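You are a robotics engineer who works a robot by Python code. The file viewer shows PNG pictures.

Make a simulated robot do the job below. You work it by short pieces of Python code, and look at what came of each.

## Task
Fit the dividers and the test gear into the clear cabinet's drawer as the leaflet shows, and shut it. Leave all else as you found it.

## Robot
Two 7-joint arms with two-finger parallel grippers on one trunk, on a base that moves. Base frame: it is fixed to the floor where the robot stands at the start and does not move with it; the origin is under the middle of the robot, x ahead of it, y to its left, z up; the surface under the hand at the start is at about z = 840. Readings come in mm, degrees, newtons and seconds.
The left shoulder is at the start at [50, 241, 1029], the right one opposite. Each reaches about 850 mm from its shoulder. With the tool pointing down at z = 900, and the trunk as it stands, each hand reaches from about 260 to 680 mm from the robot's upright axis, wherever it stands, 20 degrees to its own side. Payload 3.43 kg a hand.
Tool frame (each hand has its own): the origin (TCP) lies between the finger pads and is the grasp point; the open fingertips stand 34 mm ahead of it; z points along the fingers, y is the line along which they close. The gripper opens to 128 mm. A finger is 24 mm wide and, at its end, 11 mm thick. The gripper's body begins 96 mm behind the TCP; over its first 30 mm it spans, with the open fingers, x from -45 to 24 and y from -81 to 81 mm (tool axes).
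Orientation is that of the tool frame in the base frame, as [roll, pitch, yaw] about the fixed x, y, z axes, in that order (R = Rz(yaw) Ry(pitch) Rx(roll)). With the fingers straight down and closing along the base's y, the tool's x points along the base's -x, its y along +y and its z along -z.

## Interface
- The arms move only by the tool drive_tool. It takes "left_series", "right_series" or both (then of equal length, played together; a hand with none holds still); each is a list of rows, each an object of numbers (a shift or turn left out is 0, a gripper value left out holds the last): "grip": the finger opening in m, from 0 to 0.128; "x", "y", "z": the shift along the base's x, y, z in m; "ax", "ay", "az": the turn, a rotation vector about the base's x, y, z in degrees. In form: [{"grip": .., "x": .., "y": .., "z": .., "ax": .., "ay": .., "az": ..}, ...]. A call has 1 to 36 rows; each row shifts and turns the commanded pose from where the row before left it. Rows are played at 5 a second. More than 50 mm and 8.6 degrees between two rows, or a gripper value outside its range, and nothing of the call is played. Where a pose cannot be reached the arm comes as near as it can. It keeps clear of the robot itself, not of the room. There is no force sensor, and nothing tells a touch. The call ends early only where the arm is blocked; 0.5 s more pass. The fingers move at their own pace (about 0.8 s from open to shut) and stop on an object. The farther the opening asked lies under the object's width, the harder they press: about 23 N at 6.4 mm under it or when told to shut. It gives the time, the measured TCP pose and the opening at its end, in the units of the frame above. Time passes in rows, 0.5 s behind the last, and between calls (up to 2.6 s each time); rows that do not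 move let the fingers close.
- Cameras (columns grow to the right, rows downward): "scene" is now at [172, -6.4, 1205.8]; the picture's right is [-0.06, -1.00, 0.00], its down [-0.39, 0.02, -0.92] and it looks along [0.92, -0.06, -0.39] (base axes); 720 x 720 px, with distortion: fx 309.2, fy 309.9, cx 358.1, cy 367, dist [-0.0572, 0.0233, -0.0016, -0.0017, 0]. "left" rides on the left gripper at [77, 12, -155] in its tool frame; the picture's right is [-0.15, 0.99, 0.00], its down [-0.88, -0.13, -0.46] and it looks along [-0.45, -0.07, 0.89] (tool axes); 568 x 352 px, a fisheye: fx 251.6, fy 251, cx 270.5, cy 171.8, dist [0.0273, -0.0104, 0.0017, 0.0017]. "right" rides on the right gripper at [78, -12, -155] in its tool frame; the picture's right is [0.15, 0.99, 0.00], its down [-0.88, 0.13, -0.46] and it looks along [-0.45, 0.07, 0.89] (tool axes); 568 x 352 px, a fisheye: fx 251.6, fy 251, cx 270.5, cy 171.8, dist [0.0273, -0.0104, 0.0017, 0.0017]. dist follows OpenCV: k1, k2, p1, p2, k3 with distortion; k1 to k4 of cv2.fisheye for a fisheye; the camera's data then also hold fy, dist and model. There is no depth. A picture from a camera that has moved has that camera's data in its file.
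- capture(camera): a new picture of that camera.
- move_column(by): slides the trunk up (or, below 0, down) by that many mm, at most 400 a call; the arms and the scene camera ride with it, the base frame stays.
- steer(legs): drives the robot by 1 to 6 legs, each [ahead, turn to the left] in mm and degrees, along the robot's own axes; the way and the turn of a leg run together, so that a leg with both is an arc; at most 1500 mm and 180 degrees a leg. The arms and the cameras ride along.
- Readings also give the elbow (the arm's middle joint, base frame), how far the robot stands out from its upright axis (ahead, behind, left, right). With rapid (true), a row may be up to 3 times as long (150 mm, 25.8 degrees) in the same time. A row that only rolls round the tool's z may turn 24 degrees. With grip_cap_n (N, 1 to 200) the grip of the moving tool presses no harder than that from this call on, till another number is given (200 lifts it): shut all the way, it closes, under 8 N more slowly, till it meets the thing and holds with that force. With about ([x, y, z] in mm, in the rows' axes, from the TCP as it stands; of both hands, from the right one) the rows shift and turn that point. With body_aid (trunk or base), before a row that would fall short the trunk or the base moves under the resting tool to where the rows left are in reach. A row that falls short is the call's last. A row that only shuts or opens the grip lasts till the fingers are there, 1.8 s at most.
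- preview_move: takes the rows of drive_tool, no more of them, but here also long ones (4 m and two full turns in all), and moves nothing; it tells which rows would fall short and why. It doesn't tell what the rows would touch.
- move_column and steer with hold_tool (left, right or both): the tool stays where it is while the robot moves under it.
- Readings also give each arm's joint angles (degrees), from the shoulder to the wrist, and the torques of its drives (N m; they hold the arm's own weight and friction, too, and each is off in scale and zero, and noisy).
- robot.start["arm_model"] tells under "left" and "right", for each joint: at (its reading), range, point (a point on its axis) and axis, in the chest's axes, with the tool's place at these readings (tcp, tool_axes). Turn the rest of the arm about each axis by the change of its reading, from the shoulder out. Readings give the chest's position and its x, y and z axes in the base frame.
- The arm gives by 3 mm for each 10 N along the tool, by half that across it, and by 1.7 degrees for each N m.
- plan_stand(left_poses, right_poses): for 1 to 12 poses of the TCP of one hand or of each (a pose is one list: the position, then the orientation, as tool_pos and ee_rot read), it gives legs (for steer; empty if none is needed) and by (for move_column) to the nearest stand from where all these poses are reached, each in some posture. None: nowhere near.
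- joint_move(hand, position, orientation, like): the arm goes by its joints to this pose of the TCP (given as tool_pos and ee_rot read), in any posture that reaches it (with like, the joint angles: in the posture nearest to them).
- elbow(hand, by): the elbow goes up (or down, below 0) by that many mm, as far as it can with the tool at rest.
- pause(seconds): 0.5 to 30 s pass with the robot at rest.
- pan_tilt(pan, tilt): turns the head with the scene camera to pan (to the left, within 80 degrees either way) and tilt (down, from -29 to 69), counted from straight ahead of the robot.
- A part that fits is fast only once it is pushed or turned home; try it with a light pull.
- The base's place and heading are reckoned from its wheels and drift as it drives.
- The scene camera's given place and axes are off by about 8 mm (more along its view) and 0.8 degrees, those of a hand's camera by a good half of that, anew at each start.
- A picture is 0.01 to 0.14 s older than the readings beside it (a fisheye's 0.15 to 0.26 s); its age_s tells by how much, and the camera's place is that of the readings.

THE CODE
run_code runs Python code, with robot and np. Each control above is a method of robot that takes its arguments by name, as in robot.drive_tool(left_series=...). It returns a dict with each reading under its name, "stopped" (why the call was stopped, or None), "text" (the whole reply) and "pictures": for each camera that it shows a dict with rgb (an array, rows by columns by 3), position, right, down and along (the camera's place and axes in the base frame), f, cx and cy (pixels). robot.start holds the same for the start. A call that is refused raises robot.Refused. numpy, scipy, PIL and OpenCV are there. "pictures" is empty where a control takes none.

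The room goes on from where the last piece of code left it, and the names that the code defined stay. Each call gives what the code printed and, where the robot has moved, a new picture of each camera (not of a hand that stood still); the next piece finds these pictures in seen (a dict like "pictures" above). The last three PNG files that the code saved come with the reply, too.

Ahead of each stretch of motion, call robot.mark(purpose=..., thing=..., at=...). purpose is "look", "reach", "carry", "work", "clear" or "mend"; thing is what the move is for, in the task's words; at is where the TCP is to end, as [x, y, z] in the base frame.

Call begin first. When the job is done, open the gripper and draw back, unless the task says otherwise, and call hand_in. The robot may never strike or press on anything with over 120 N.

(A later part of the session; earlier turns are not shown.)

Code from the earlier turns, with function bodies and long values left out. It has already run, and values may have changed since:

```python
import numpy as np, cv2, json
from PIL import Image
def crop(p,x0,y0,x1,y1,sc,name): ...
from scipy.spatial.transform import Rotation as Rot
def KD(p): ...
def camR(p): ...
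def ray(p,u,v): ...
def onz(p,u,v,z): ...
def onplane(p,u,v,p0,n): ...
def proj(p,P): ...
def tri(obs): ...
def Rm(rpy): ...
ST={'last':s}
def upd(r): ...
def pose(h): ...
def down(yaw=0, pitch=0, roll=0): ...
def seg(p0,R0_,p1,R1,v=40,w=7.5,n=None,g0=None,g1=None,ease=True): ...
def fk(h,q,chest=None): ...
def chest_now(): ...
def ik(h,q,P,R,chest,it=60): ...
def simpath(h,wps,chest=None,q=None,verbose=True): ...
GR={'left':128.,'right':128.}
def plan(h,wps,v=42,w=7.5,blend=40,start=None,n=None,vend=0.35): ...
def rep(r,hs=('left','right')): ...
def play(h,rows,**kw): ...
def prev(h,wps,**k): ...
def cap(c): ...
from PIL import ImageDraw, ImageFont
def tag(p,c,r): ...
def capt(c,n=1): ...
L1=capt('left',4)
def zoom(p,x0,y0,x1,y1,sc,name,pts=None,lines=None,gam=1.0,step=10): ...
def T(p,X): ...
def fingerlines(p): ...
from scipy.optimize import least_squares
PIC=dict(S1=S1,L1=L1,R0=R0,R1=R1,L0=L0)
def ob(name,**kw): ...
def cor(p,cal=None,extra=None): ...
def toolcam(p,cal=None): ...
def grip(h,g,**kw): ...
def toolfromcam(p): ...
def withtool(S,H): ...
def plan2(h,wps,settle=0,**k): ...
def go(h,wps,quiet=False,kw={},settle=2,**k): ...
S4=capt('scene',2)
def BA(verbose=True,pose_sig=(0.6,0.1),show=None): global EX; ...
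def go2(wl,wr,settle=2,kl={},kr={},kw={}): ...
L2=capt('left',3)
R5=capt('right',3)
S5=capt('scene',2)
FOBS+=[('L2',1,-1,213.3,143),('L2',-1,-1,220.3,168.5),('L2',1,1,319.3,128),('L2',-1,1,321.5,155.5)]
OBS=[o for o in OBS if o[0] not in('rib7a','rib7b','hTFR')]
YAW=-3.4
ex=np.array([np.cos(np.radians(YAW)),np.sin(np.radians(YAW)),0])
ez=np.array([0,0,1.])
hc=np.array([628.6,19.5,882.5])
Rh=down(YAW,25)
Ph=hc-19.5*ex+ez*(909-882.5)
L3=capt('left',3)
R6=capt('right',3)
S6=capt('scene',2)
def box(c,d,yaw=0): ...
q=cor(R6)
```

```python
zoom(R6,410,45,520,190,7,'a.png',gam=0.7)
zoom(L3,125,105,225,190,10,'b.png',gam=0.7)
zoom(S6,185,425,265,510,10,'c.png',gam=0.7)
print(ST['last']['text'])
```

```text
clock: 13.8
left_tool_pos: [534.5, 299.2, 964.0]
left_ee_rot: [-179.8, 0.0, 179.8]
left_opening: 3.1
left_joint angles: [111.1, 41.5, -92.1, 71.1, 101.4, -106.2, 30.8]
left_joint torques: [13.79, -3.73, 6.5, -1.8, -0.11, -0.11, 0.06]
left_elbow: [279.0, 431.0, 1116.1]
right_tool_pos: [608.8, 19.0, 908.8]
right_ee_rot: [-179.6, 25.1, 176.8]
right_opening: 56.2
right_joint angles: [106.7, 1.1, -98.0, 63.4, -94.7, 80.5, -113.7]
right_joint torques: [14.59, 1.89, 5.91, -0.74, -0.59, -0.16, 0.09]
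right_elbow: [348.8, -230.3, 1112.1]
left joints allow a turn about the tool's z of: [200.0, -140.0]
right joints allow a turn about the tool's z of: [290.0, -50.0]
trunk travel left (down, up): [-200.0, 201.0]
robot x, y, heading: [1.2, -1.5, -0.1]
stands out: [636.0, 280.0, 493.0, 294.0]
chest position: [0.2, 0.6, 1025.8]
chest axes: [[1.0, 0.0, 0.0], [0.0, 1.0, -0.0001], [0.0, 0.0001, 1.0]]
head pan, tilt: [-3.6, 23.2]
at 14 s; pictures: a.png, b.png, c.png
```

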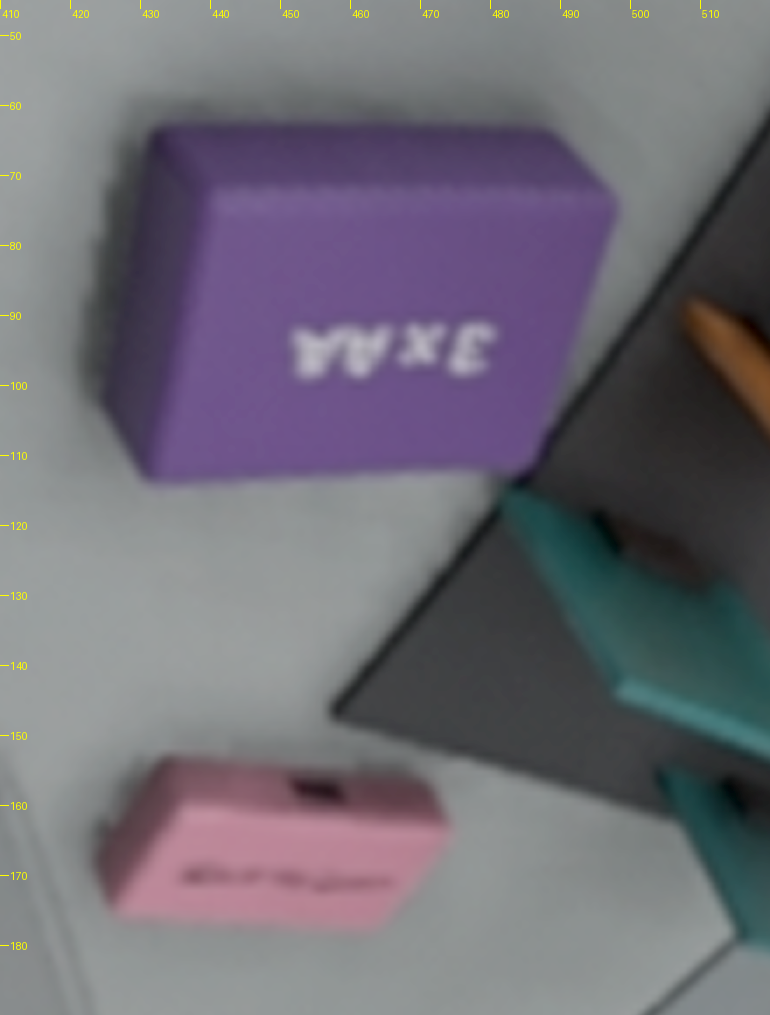

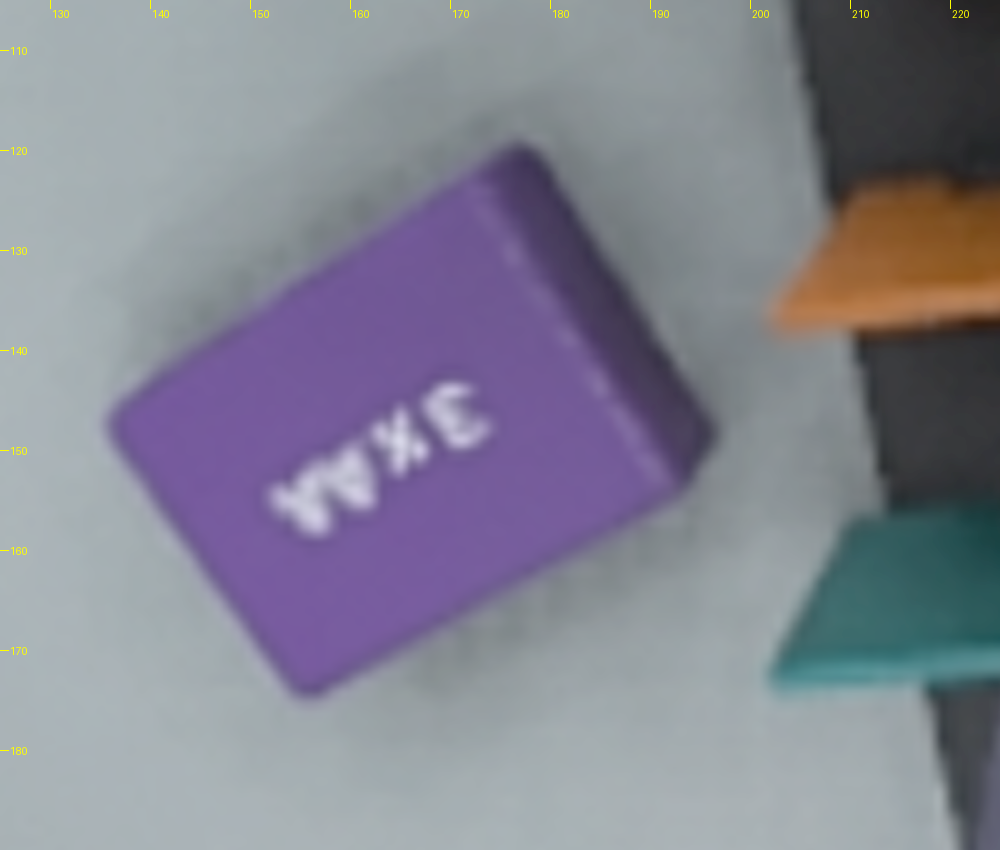

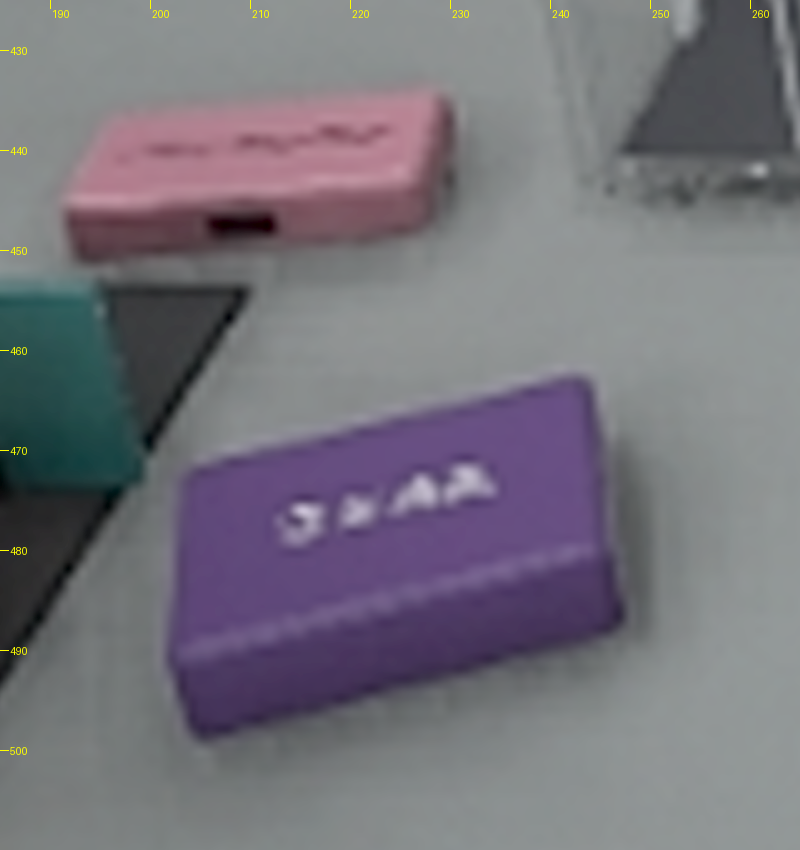

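```python
from scipy.spatial import ConvexHull
def contour(p,seed,tol=None,up=4,roi=60,mode='chroma'):
    """outline of the region whose chroma resembles the seed pixel's"""
    u,v=int(seed[0]),int(seed[1]); H,W=p['rgb'].shape[:2]
    x0,y0,x1,y1=max(0,u-roi),max(0,v-roi),min(W,u+roi),min(H,v+roi)
    a=p['rgb'][y0:y1,x0:x1].astype(np.float32)
    a=cv2.resize(a,None,fx=up,fy=up,interpolation=cv2.INTER_CUBIC)
    sc=a[(v-y0)*up,(u-x0)*up]; 
    ch=a/(a.sum(2,keepdims=True)+1e-6); c1=sc/sc.sum(); c0=np.array([1/3.]*3)
    t=((ch-c0)@(c1-c0))/np.dot(c1-c0,c1-c0); perp=np.linalg.norm(ch-c0-t[...,None]*(c1-c0),axis=2)/np.linalg.norm(c1-c0)
    m=((t>(tol or 0.42))&(perp<0.6)).astype(np.uint8)
    n,lab=cv2.connectedComponents(m); m=(lab==lab[(v-y0)*up,(u-x0)*up]).astype(np.uint8)
    c=max(cv2.findContours(m,cv2.RETR_EXTERNAL,cv2.CHAIN_APPROX_NONE)[0],key=len)[:,0].astype(float)
    return (c[::4]+0.5)/up-0.5+[x0,y0]
def hulldist(uvm,uv):
    h=ConvexHull(uvm); return (uv@h.equations[:,:2].T+h.equations[:,2]).max(1)
def boxpts(x,y,yaw,L,W,H,z0,r=1.5):
    # L along local y, W along local x
    pts=[]
    dirs=np.array([[1,0,0],[0,1,0],[0,0,1],[.7,.7,0],[.7,0,.7],[0,.7,.7],[.58,.58,.58]])*r
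    for sx in(-1,1):
        for sy in(-1,1):
            for sz in(-1,1):
                pts+=list((np.array([W/2-r,L/2-r,H/2-r])+dirs)*[sx,sy,sz])
    pts=np.array(pts); pts=np.r_[pts,pts*[0,1,1],pts*[1,0,1]]
    return pts@Rot.from_euler('z',yaw,degrees=True).as_matrix().T+[x,y,z0+H/2]
def fitbox(obs,x0,z0=839.5,fix={},r=1.5,name=None):
    keys=['x','y','yaw','L','W','H','z0']; v=dict(zip(keys,list(x0)+[z0])); v.update(fix)
    free=[k for k in keys[:6] if k not in fix]
    def f(x):
        v.update(zip(free,x)); P=boxpts(*[v[k] for k in keys],r=r)
        return np.concatenate([hulldist(proj(q,P),c) for q,c in obs])
    sol=least_squares(f,[v[k] for k in free],loss='cauchy',f_scale=0.7); f(sol.x)
    print({k:round(float(a),1) for k,a in v.items()},'med res %.2f'%np.median(np.abs(sol.fun)))
    if name:
        ims=[]
        for q,c in obs:
            lo=c.min(0)-12;hi=c.max(0)+12;sc=380/max(hi-lo)
            im=zoom(q,lo[0],lo[1],lo[0]+380/sc,lo[1]+380/sc,sc,None,lines=box([v['x'],v['y'],v['z0']+v['H']/2],[v['W'],v['L'],v['H']],v['yaw']),gam=.7)
            d=ImageDraw.Draw(im)
            for a in c: d.point(tuple((a-lo)*sc),fill=(255,0,0))
            ims.append(im)
        o=Image.new('RGB',(380*len(ims),380))
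        for i,im in enumerate(ims):o.paste(im,(380*i,0))
        o.save(name)
    return v
obs=[(cor(R6),contour(R6,(460,82))),(cor(L3),contour(L3,(160,140))),(cor(S6),contour(S6,(235,468),roi=40))]
pv=fitbox(obs,[545,180,18,63,45,19],name='a.png')
obs=[(cor(L2),contour(L2,(265,140))),(cor(S4),contour(S4,(270,478),roi=40))]
_=fitbox(obs,[557,92,29,63,45,19],name='b.png')
obs=[(cor(R6),contour(R6,(450,165))),(cor(L1),contour(L1,(295,235))),(cor(S6),contour(S6,(212,437),roi=30))]
pk=fitbox(obs,[660,235,8,65,28,13],name='c.png')
```

```text
{'x': 547.6, 'y': 174.8, 'yaw': 18.2, 'L': 61.6, 'W': 43.4, 'H': 18.6, 'z0': 839.5} med res 0.23
{'x': 559.5, 'y': 92.4, 'yaw': 30.2, 'L': 63.4, 'W': 44.2, 'H': 17.1, 'z0': 839.5} med res 0.15
{'x': 649.3, 'y': 230.5, 'yaw': 5.4, 'L': 62.7, 'W': 25.7, 'H': 15.8, 'z0': 839.5} med res 0.37
at 14 s; pictures: a.png, b.png, c.png
```

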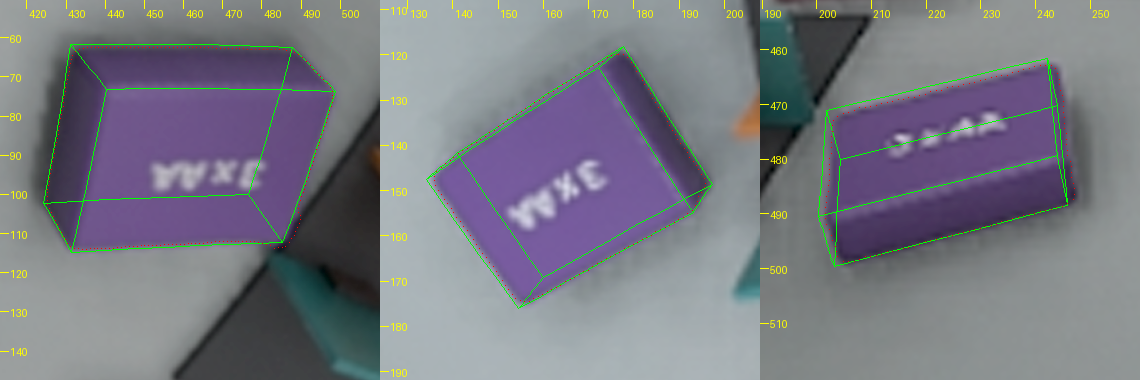

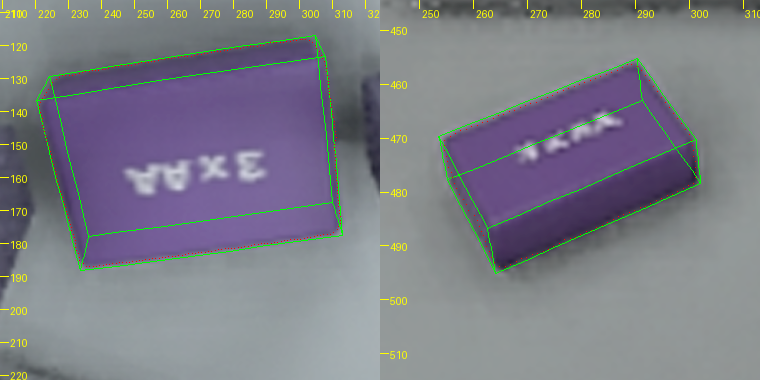

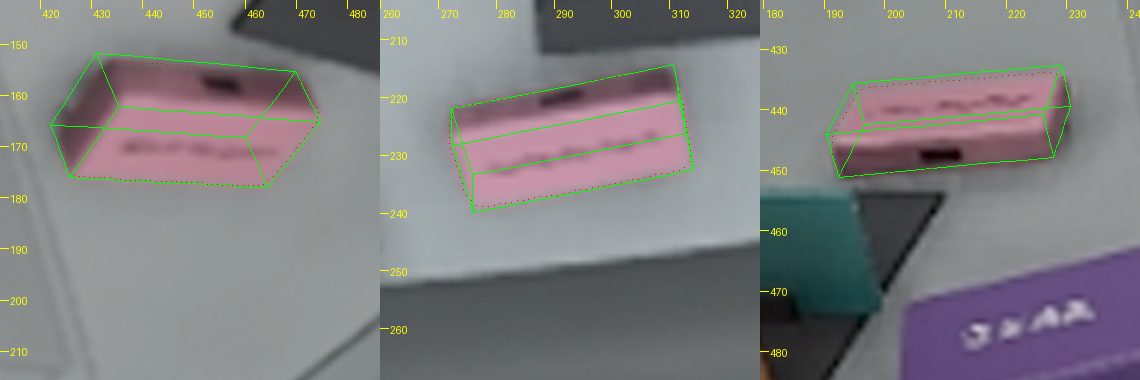

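```python
def tipto(P,R): return np.array(P,float)-34*R.apply([0,0,1])   # TCP for a given fingertip centre
Rp=down(18.2-90,14); Pp=tipto([pv['x'],pv['y'],844.8],Rp); print(Pp)
Rq=down(0,14); Pq=tipto([682,322,845.3],Rq)
simpath('left',[(Pp+[0,8,70],Rp),(Pp,Rp),(Pp+[0,0,62],Rp),(Pq+[0,0,62],Rq),(Pq,Rq)])
robot.mark(purpose='mend',thing='purple battery box, slipped out of the hand',at=Pp.tolist())
r=go('left',[(Pp+[0,8,68],Rp,64),(Pp,Rp,64)],v=34,blend=20)
L4=capt('left',3)
q=cor(L4);zoom(q,190,90,370,230,6,'a.png',lines=box([pv['x'],pv['y'],848.7],[44,62.5,18.4],pv['yaw']),gam=0.8)
```

```text
[545.  182.7 877.8]
[545.  190.7 947.8] q [103.5  38.3 -83.4  77.6 104.6 -94.7 -29.4] elbow [ 298.3  418.1 1087.6] ymin 418 err 0.0 0.0
[545.  182.7 877.8] q [ 97.   40.  -85.9  82.9 100.9 -86.8 -28. ] elbow [ 298.5  425.7 1057.5] ymin 419 err 0.0 0.0
[545.  182.7 939.8] q [102.8  37.7 -83.7  78.4 104.2 -93.5 -28.4] elbow [ 300.7  415.7 1084.7] ymin 416 err 0.0 0.0
[673.8 322.  940.3] q [104.8  26.4 -91.9  37.9  91.7 -89.6  11.4] elbow [ 327.3  361.9 1098.5] ymin 362 err 0.0 0.0
[673.8 322.  878.3] q [ 99.3  30.3 -92.8  45.5  90.7 -83.4  15.2] elbow [ 324.4  381.  1069.5] ymin 364 err 0.0 0.0
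left pos [546.6, 184.2, 878.6] rot [-179.9, 14.0, 108.5] open 64.1 elbow [300.1, 424.7, 1056.5] q [95.7, 39.9, -84.5, 82.5, 99.9, -87.4, -28.1]
t 16.9 chest [-0.3, 0.1, 1027.9] out [636.0, 280.0, 490.0, 294.0]
  err [1.6 1.5 0.8] 15 rows
at 17 s; pictures: scene, left, a.png
```

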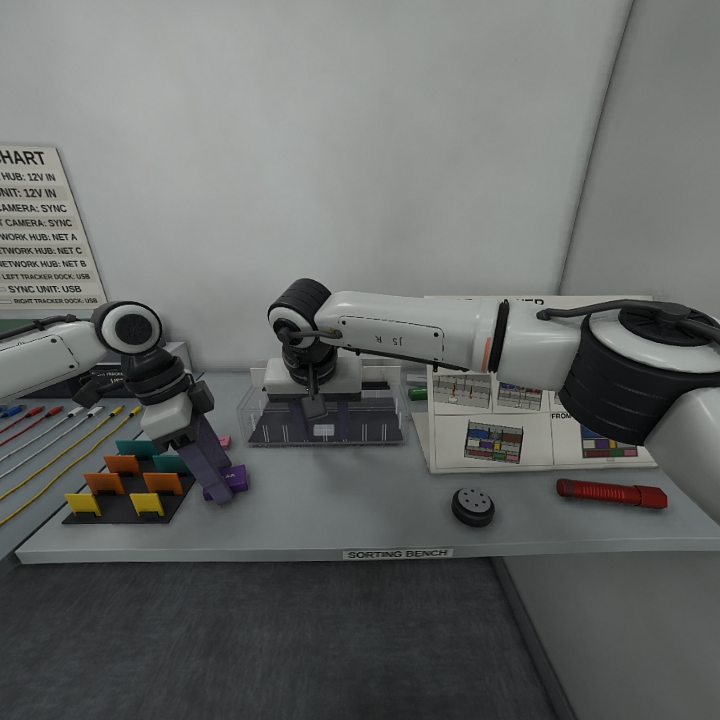

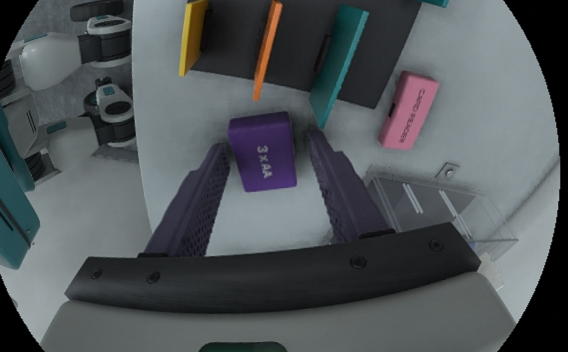

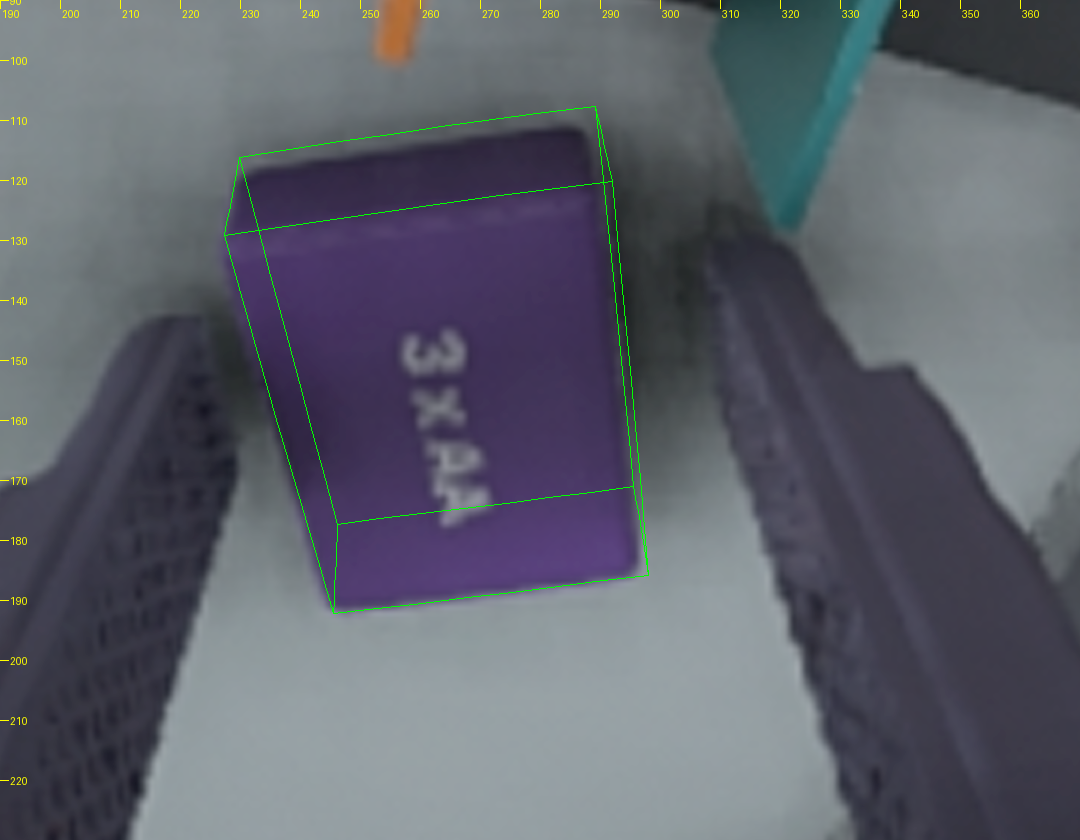

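```python
zoom(L4,170,0,450,160,4,'a.png',gam=0.7)
zoom(L3,190,55,360,205,6.5,'b.png',gam=0.7)
zoom(L4,355,150,525,270,6.5,'c.png',gam=0.7)
```

```text
at 17 s; pictures: a.png, b.png, c.png
```

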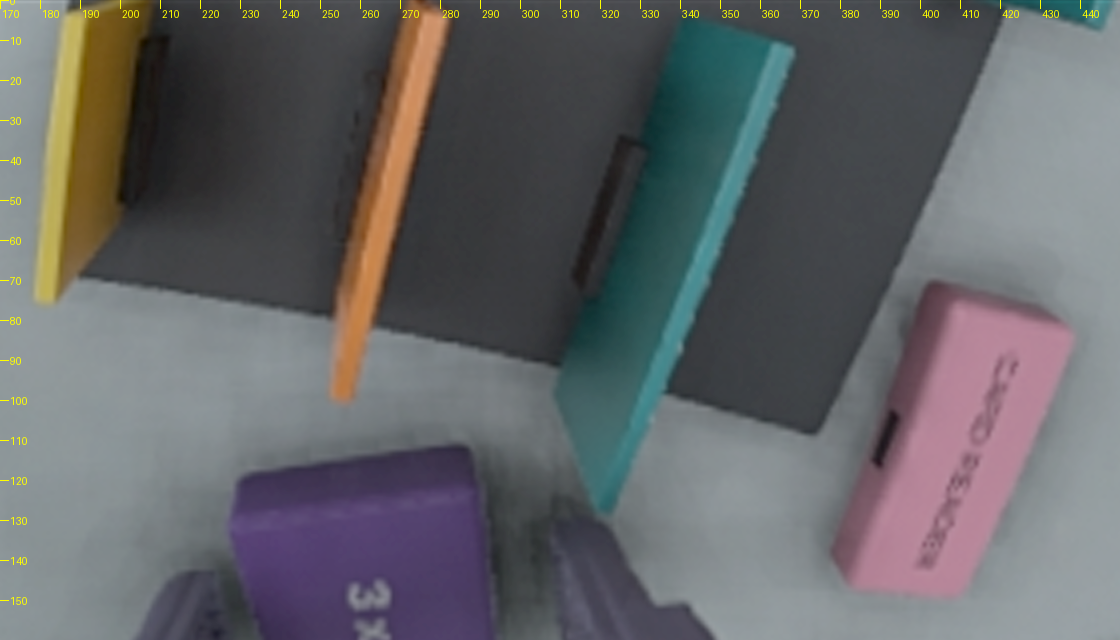

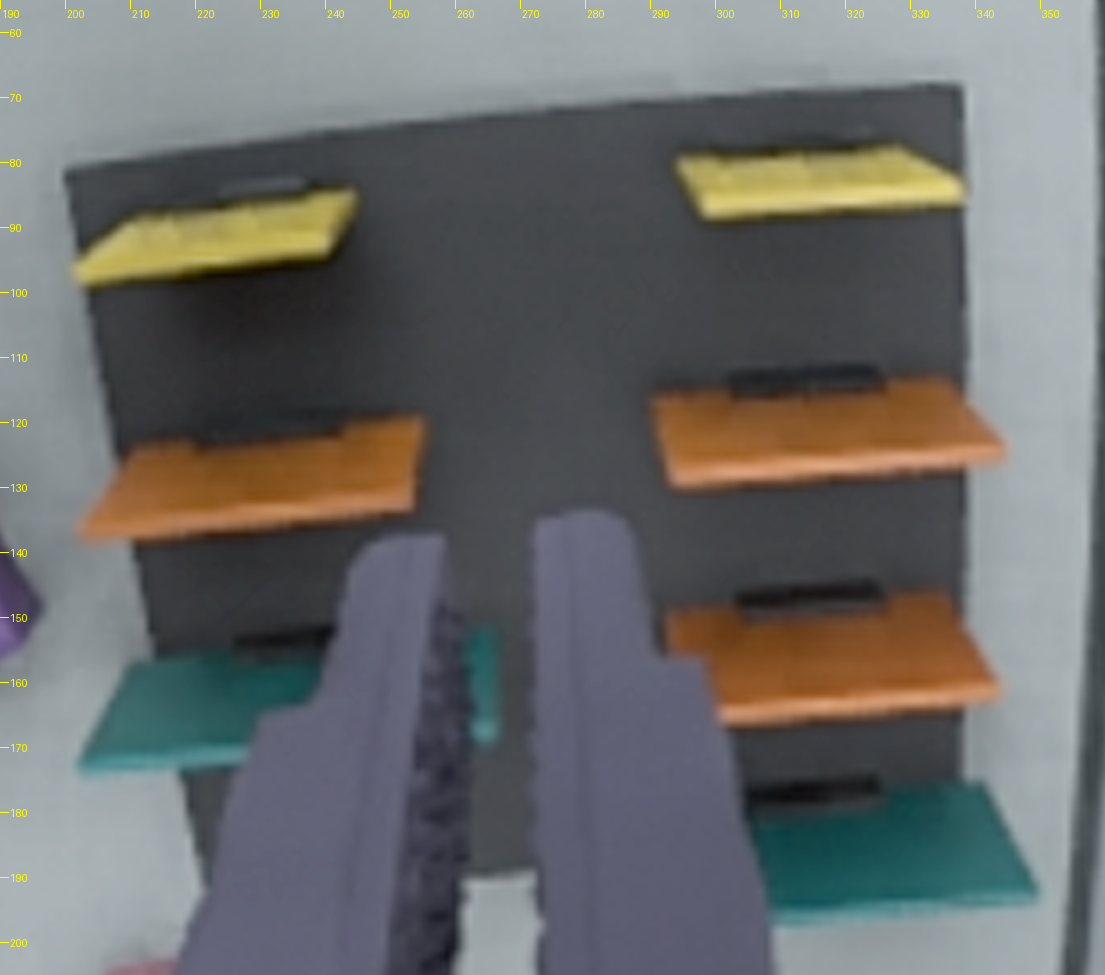

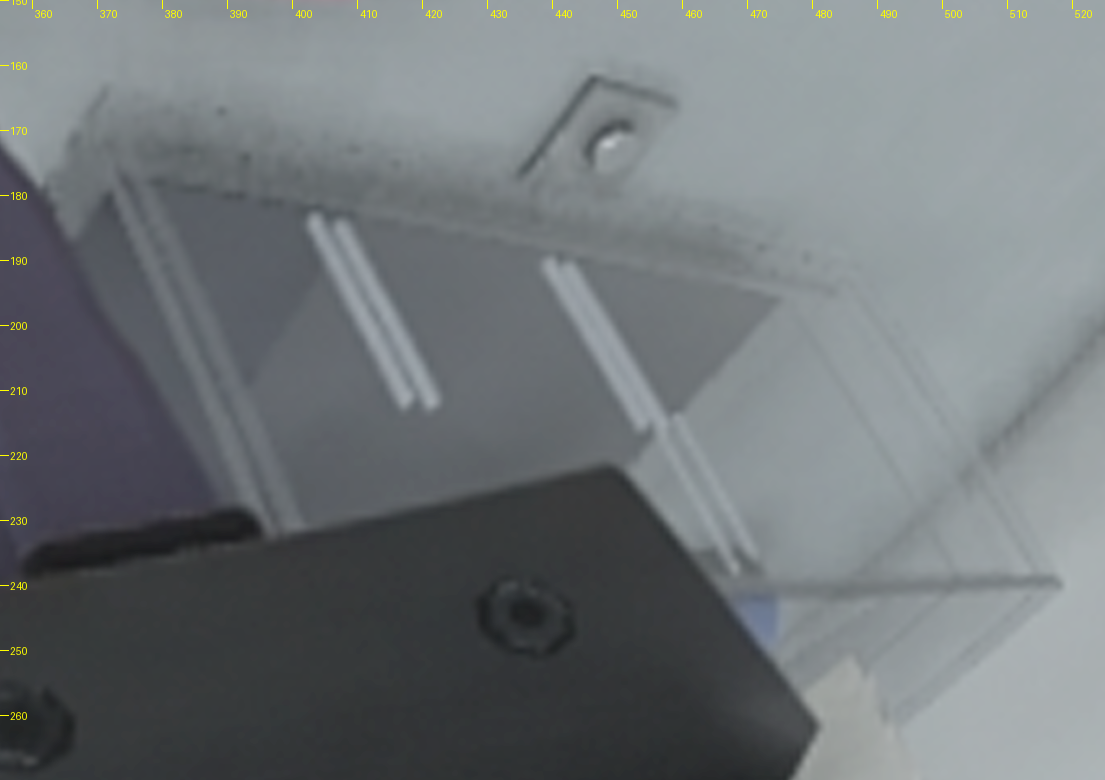

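```python
PIC.update(L3=L3,L4=L4,R6=R6,S6=S6)
ob('rkBR',L4=(374.3,108.7),R6=(457,147));ob('y1R',L4=(181.2,75.5),L3=(201.5,97.5));ob('y1L',L4=(188.7,2.8),L3=(240.8,92.7))
ob('o1R',L4=(255.3,100.2),L3=(202,137));ob('o1L',L4=(277.3,2),L3=(253.7,132.3));ob('t1R',L4=(321,128),L3=(202,172.7),R6=(498,143.8));ob('t1L',L4=(365.7,11.5),L3=(266.5,168.3))
ob('t2L',L3=(349.8,192.7));ob('rkFR',L3=(199.7,81.3));ob('rkFL',L3=(338,68));ob('dBL',L4=(475.3,195.8),S4=(269,398.7))
ob('usb',R6=(455.3,157.9,.4),S6=(209.2,447.3,.4),L4=(391.3,109.6,.4),L1=(291.2,219.9,.4))
ob('px',R6=(469,95),L3=(164.7,149),S6=(220.8,475.8),L4=(263,158))
ob('hTB',R6=(294.5,171.5));ob('hTBR',R6=(253.8,165.8));ob('hBFR',R6=(256.7,141.8));ob('hBF',R6=(298.5,147.5))
ob('rib3a',R6=(354,179.5));ob('rib5b',R6=(195.5,157.7)) if False else None
FOBS+=[('L4',1,-1,224,142.7),('L4',-1,-1,229.7,167.3),('L4',1,1,307.7,130)]
PT=BA(show=['rk','y1','o1','t1','t2','usb','px','d'])
```

```text
rms 1.4878885817445848 finger [11.31 33.98  0.53]
scene [ 6.83  3.78 -3.81 -0.34  0.12  0.43] sd [1.31 1.52 1.04 0.19 0.15 0.12]
left [ 2.63 -0.33  8.13 -0.5  -0.12 -0.18] sd [0.56 0.69 0.82 0.18 0.15 0.1 ]
right [-4.42  1.92 -5.97 -0.54  0.18 -0.22] sd [0.69 0.85 0.89 0.21 0.17 0.1 ]
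L0 [ 0.15  0.12 -0.24  0.02  0.01  0.04]
L1 [ 0.24  0.61  0.    0.11 -0.06  0.02]
L2 [-0.13 -0.22  0.23 -0.02 -0.   -0.01]
L3 [-0.29 -0.85  0.23 -0.09  0.02  0.03]
L4 [ 0.79 -0.24 -0.25 -0.01  0.02 -0.  ]
R0 [ 0.03  0.11 -0.02  0.   -0.    0.04]
R1 [-3.51 -5.21  2.3  -0.01  0.02 -0.07]
R2 [ 0.2   0.51  0.17  0.01 -0.01  0.  ]
R3 [ 0.11 -0.15  0.4   0.02 -0.03 -0.02]
R5 [-0.08  0.18  0.    0.01  0.01  0.04]
R6 [-0.08 -0.26 -0.56 -0.04  0.03 -0.02]
S0 [ 0.05 -0.06  0.1  -0.01 -0.02 -0.01]
S1 [ 0.06 -0.04 -0.13  0.02  0.03 -0.01]
S4 [-0.12  0.05  0.02  0.01 -0.01  0.  ]
S6 [-0.03 -0.03 -0.03 -0.01  0.01  0.  ]
dBL [812.9 155.7 849. ] [2.5 1.1 1.7] []
dBR [ 795.9 -134.   849.4] [4.7 2.1 3. ] []
dFL [645.6 163.2 851.3] [2.1 0.8 2.2] []
dFR [ 631.9 -125.6  849.6] [1.3 0.8 1.5] []
o1L [534.1 285.  884. ] [0.6 0.5 1.1] []
o1R [532.3 233.6 882.8] [0.6 0.5 1. ] []
pC [590.2  76.8 860.1] [1.1 0.6 1.5] [('R3', [-1.1, 1.1]), ('L2', [1.1, -0.5])]
px [545.9 176.9 858.4] [0.6 0.6 0.9] []
rib3a [611.4  77.6 912.3] [1.2 0.7 1.2] [('S4', [-14.5, -2.1]), ('L0', [0.0, -3.0])]
rkBR [622.6 225.2 841.9] [0.8 0.6 1.1] []
rkFL [488.3 381.1 841.5] [0.8 0.9 1.6] []
rkFR [480.6 232.4 841.4] [0.6 0.6 1.1] []
t1L [574.7 291.1 883.7] [0.7 0.6 1.2] []
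t1R [571.4 223.1 883.1] [0.6 0.5 0.9] [('L3', [0.1, 0.9])]
t2L [618.7 378.2 882.7] [1.3 1.1 1.7] []
t2R [614.9 310.  883.4] [1.4 1.1 1.6] []
usb [634.6 229.7 846.6] [0.8 0.6 1.1] []
y1L [494.9 280.1 884. ] [0.5 0.5 1. ] []
y1R [493.  243.1 883.5] [0.5 0.5 1. ] []
at 17 s; pictures: none, as the robot has not moved
```

```python
OBS=[o for o in OBS if not(o[0]=='rib3a' and o[1]=='R6')]
r=upd(robot.drive_tool(left_series=[dict(x=-0.0015,z=-0.0015),dict(grip=0.0)],grip_cap_n=200));GR['left']=0
print(r['left_opening'],r['left_tool_pos'],r['clock'])
L5=capt('left',2)
r=go('left',[(Pp+[0,3,25],Rp)],v=20)
L6=capt('left',2)
a=zoom(L5,200,95,340,205,5,None,gam=.7);b=zoom(L6,200,95,340,205,5,None,gam=.7)
im=Image.new('RGB',(1400,550));im.paste(a,(0,0));im.paste(b,(700,0));im.save('a.png')
```

```text
44.4 [546.3, 183.7, 877.1] 18.2
left pos [544.2, 186.3, 902.3] rot [179.6, 14.1, 107.8] open 44.4 elbow [299.1, 427.2, 1067.9] q [98.4, 40.1, -84.3, 82.3, 101.5, -89.3, -28.4]
t 19.3 chest [-0.2, 0.1, 1028.4] out [636.0, 280.0, 491.0, 294.0]
  err [-0.8  0.6 -0.5] 5 rows
at 19 s; pictures: scene, left, a.png
```

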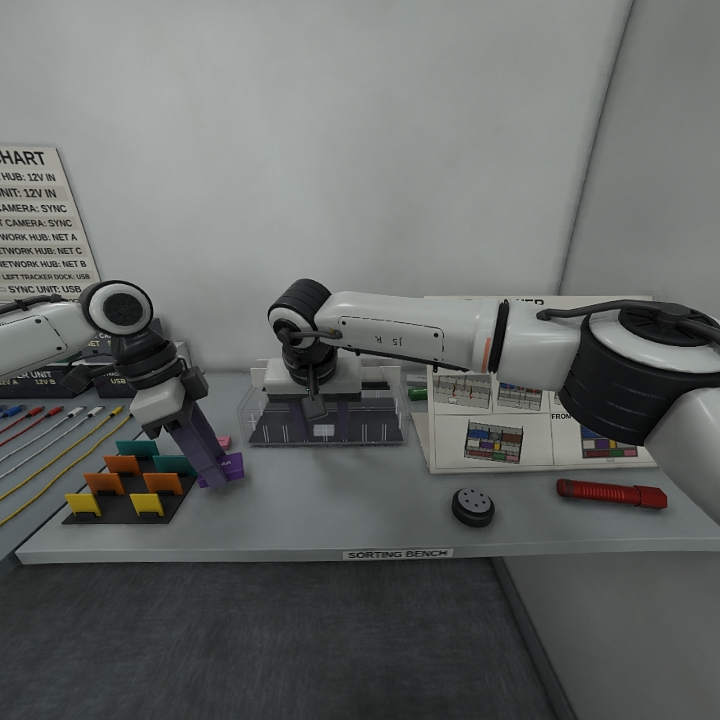

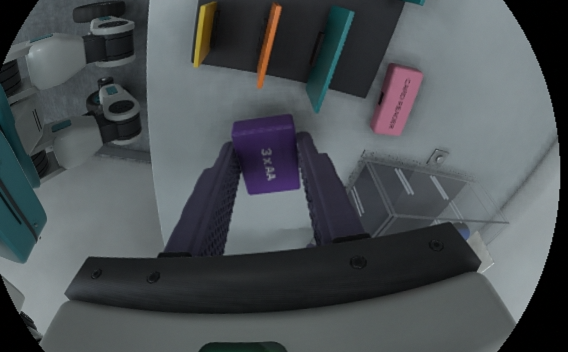

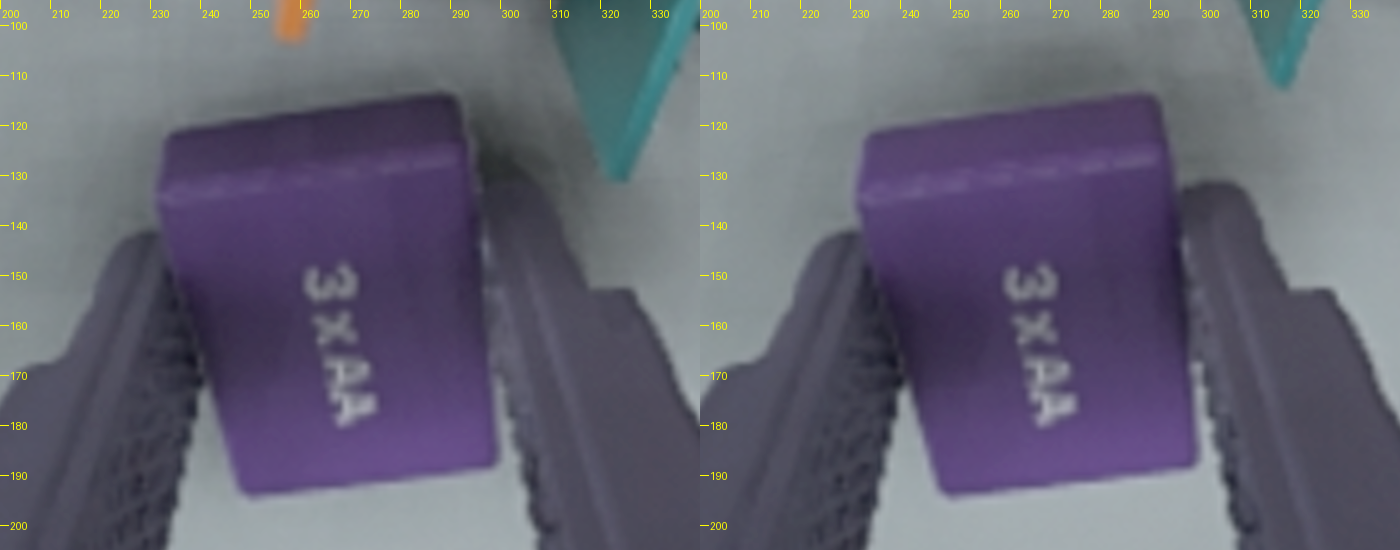

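```python
Pq=tipto([682,322,844.6],Rq)
robot.mark(purpose='carry',thing='purple battery box, set aside out of the way of the drawer',at=Pq.tolist())
r=go('left',[(Pp+[4,6,60],down(-66,14)),(Pq+[-3,-3,58],down(-4,14)),(Pq,Rq)],v=26,w=6.5,blend=18,settle=1)
L7=capt('left',2)
```

```text
left pos [672.7, 321.8, 878.1] rot [-179.8, 13.9, -179.9] open 44.4 elbow [322.8, 382.8, 1067.5] q [98.4, 30.9, -91.4, 46.4, 89.6, -83.6, 15.7]
t 22.6 chest [-0.1, 0.2, 1027.4] out [692.0, 280.0, 439.0, 294.0]
  err [-1.1 -0.2  0.5] 16 rows
at 23 s; pictures: scene, left
```

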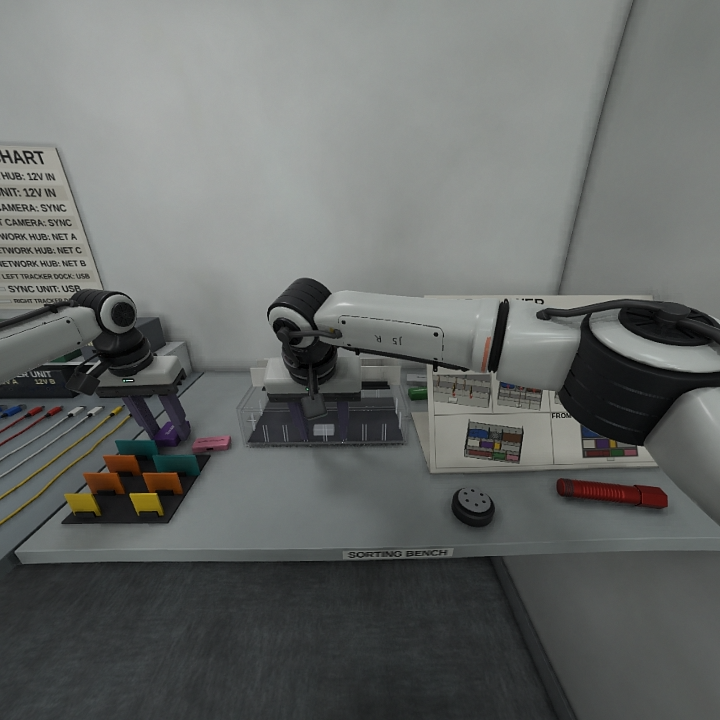

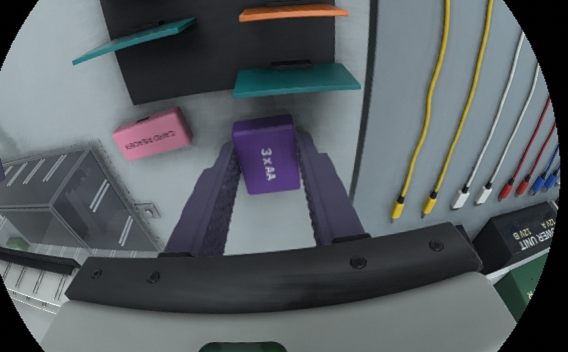

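```python
robot.mark(purpose='clear',thing='purple battery box',at=[420,250,1000])
r=grip('left',62)
r=go('left',[(Pq+[-14,0,75],Rq),([420,250,1000],down(0,0))],v=42,blend=35,settle=0)
robot.mark(purpose='work',thing="cabinet's drawer, pulled open by its handle",at=(Ph-165*ex).tolist())
r=grip('right',0,grip_cap_n=200)
p0,_=pose('right')
r=go('right',[(p0-120*ex,None)],v=18)
print(r['right_joint torques'])
R7=capt('right',3);S7=capt('scene',2)
```

```text
left opening 62.4 [672.6, 321.8, 878.3] None
left pos [419.7, 249.7, 1002.5] rot [179.7, 0.3, -179.9] open 62.4 elbow [233.6, 460.6, 1144.5] q [123.3, 49.5, -94.9, 99.4, 114.7, -106.5, 52.8]
t 25.9 chest [-0.0, -0.6, 1028.0] out [636.0, 280.0, 528.0, 294.0]
  err [-0.3 -0.3  2.5] 10 rows
right opening 35.9 [609.6, 20.6, 909.4] None
right pos [490.0, 26.3, 908.8] rot [-180.0, 25.5, 176.8] open 35.8 elbow [338.0, -263.9, 1138.4] q [111.4, 7.8, -96.3, 93.9, -94.7, 84.9, -90.5]
t 28.7 chest [-0.0, -0.7, 1028.0] out [517.0, 280.0, 528.0, 315.0]
  err [ 0.2 -1.4 -0.6] 10 rows
[11.47, 0.92, 6.95, -1.27, -0.08, 0.04, 0.01]
at 29 s; pictures: scene, right, left
```

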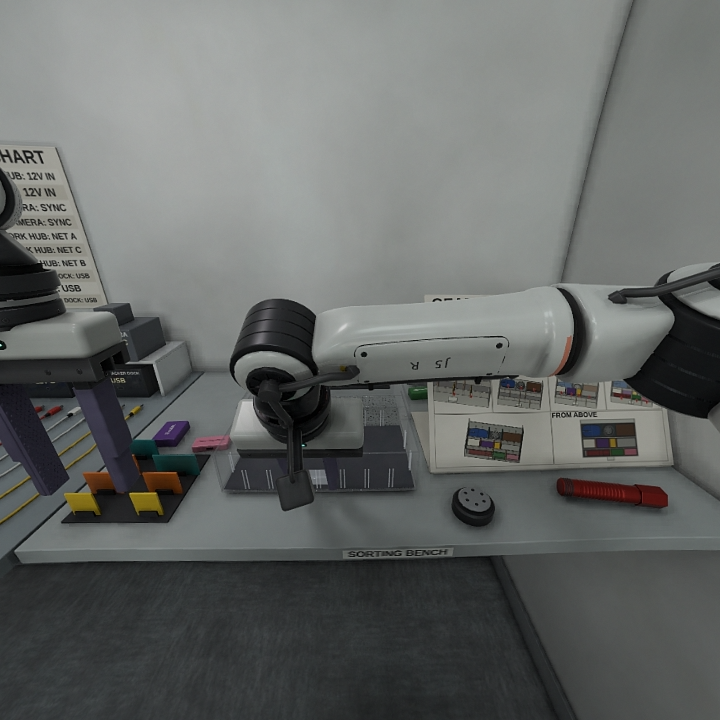

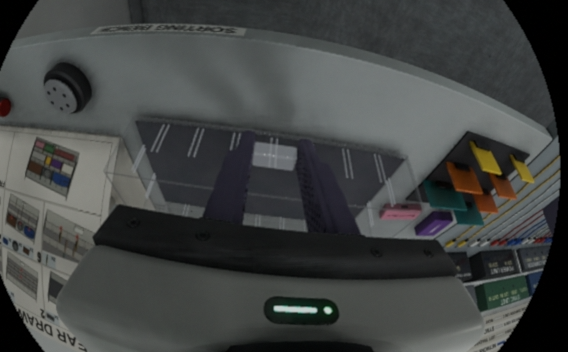

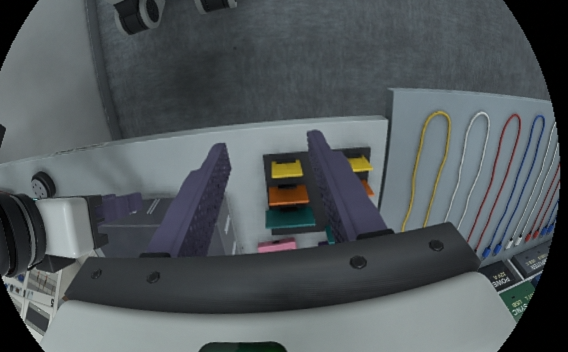

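```python
p1,_=pose('right')
r=go('right',[(p1-48*ex,None)],v=12)
print(r['right_joint torques'],(p0-np.array(r['right_tool_pos']))@ex)
R8=capt('right',3);S8=capt('scene',2)
a=zoom(R7,200,110,350,210,4.5,None,gam=.7);b=zoom(R8,200,110,350,210,4.5,None,gam=.7)
im=Image.new('RGB',(1350,450));im.paste(a,(0,0));im.paste(b,(675,0));im.save('a.png')
zoom(S8,190,380,440,540,4.5,'b.png',gam=.7)
```

```text
right pos [441.4, 28.8, 908.6] rot [-180.0, 25.5, 176.8] open 35.8 elbow [333.6, -263.7, 1151.8] q [113.7, 7.8, -95.6, 102.7, -92.9, 86.1, -82.0]
t 30.4 chest [-0.8, 0.4, 1028.1] out [469.0, 280.0, 528.0, 315.0]
  err [-0.7 -0.3 -0.2] 8 rows
[9.94, -0.21, 7.03, -0.64, -0.01, -0.71, 0.07] 168.39025132010025
at 30 s; pictures: scene, right, a.png, b.png
```

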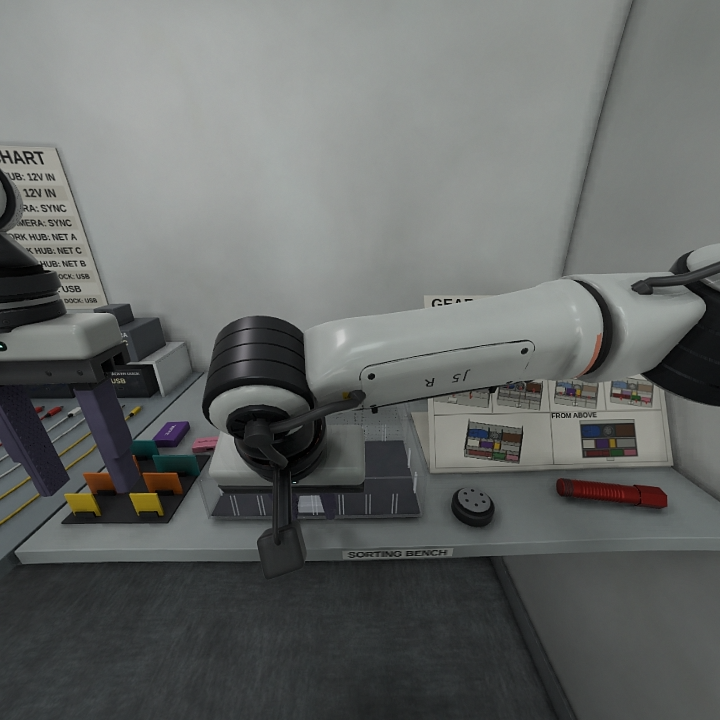

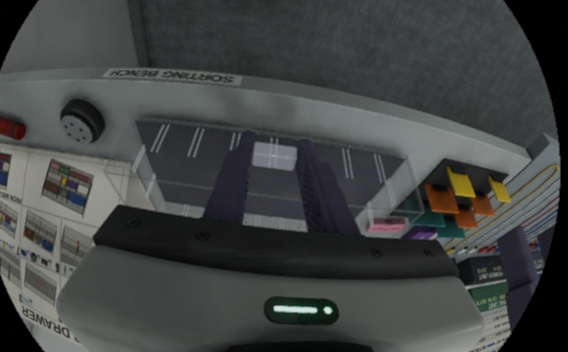

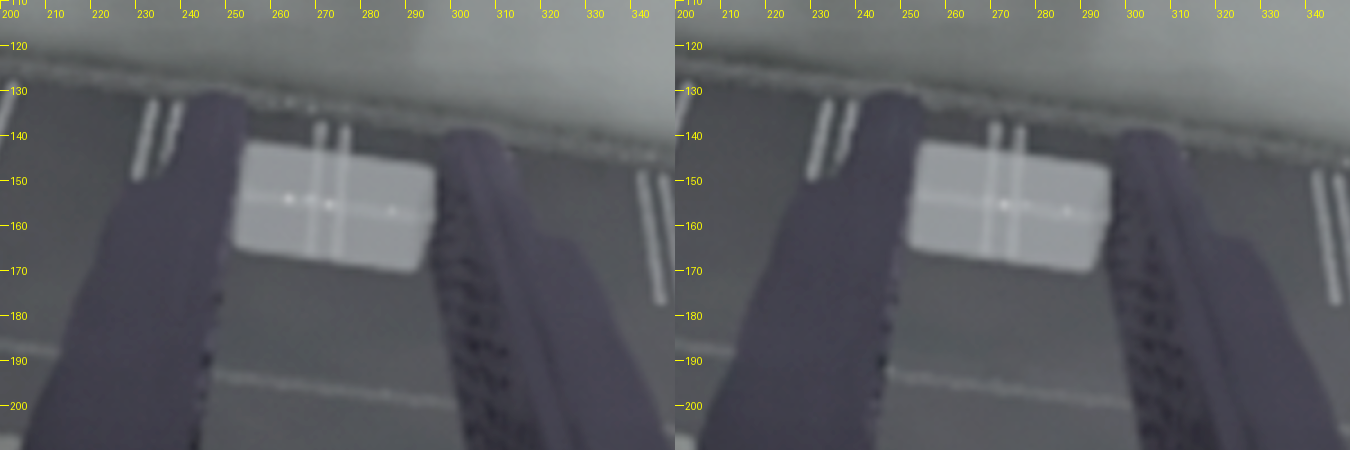

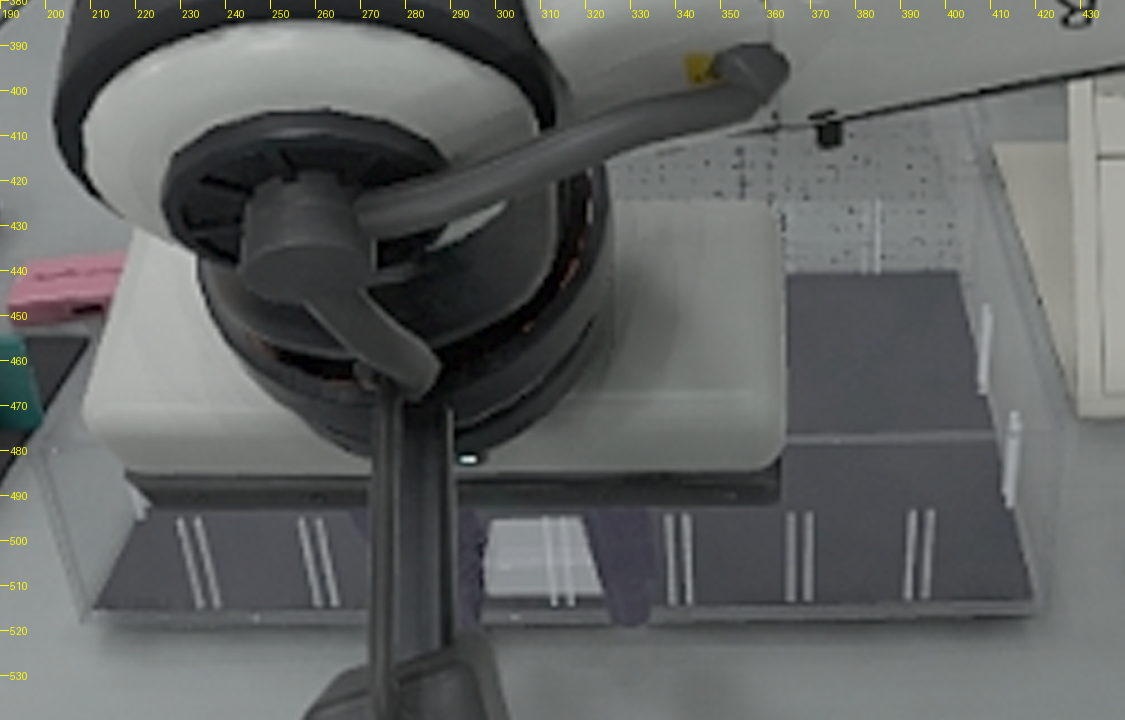

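```python
p1,_=pose('right')
r=go('right',[(p1-8*ex,None)],v=4)
print(r['right_joint torques'],(p0-np.array(r['right_tool_pos']))@ex)
R9=capt('right',3);S9=capt('scene',2)
a=zoom(R8,200,110,350,210,4.5,None,gam=.7);b=zoom(R9,200,110,350,210,4.5,None,gam=.7)
im=Image.new('RGB',(1350,450));im.paste(a,(0,0));im.paste(b,(675,0));im.save('a.png')
a=zoom(S8,340,400,440,540,6,None,gam=.7);b=zoom(S9,340,400,440,540,6,None,gam=.7)
im=Image.new('RGB',(1200,840));im.paste(a,(0,0));im.paste(b,(600,0));im.save('b.png')
```

```text
right pos [433.8, 30.6, 909.8] rot [-180.0, 25.5, 176.8] open 35.8 elbow [333.2, -262.8, 1155.4] q [114.0, 7.8, -95.3, 104.1, -92.6, 86.4, -80.6]
t 31.7 chest [-0.7, 0.7, 1028.1] out [468.0, 280.0, 528.0, 316.0]
  err [0.4 1.3 1.2] 6 rows
[10.37, 0.93, 6.61, -1.14, -0.15, -0.03, 0.03] 176.08362548475756
at 32 s; pictures: scene, right, a.png, b.png
```

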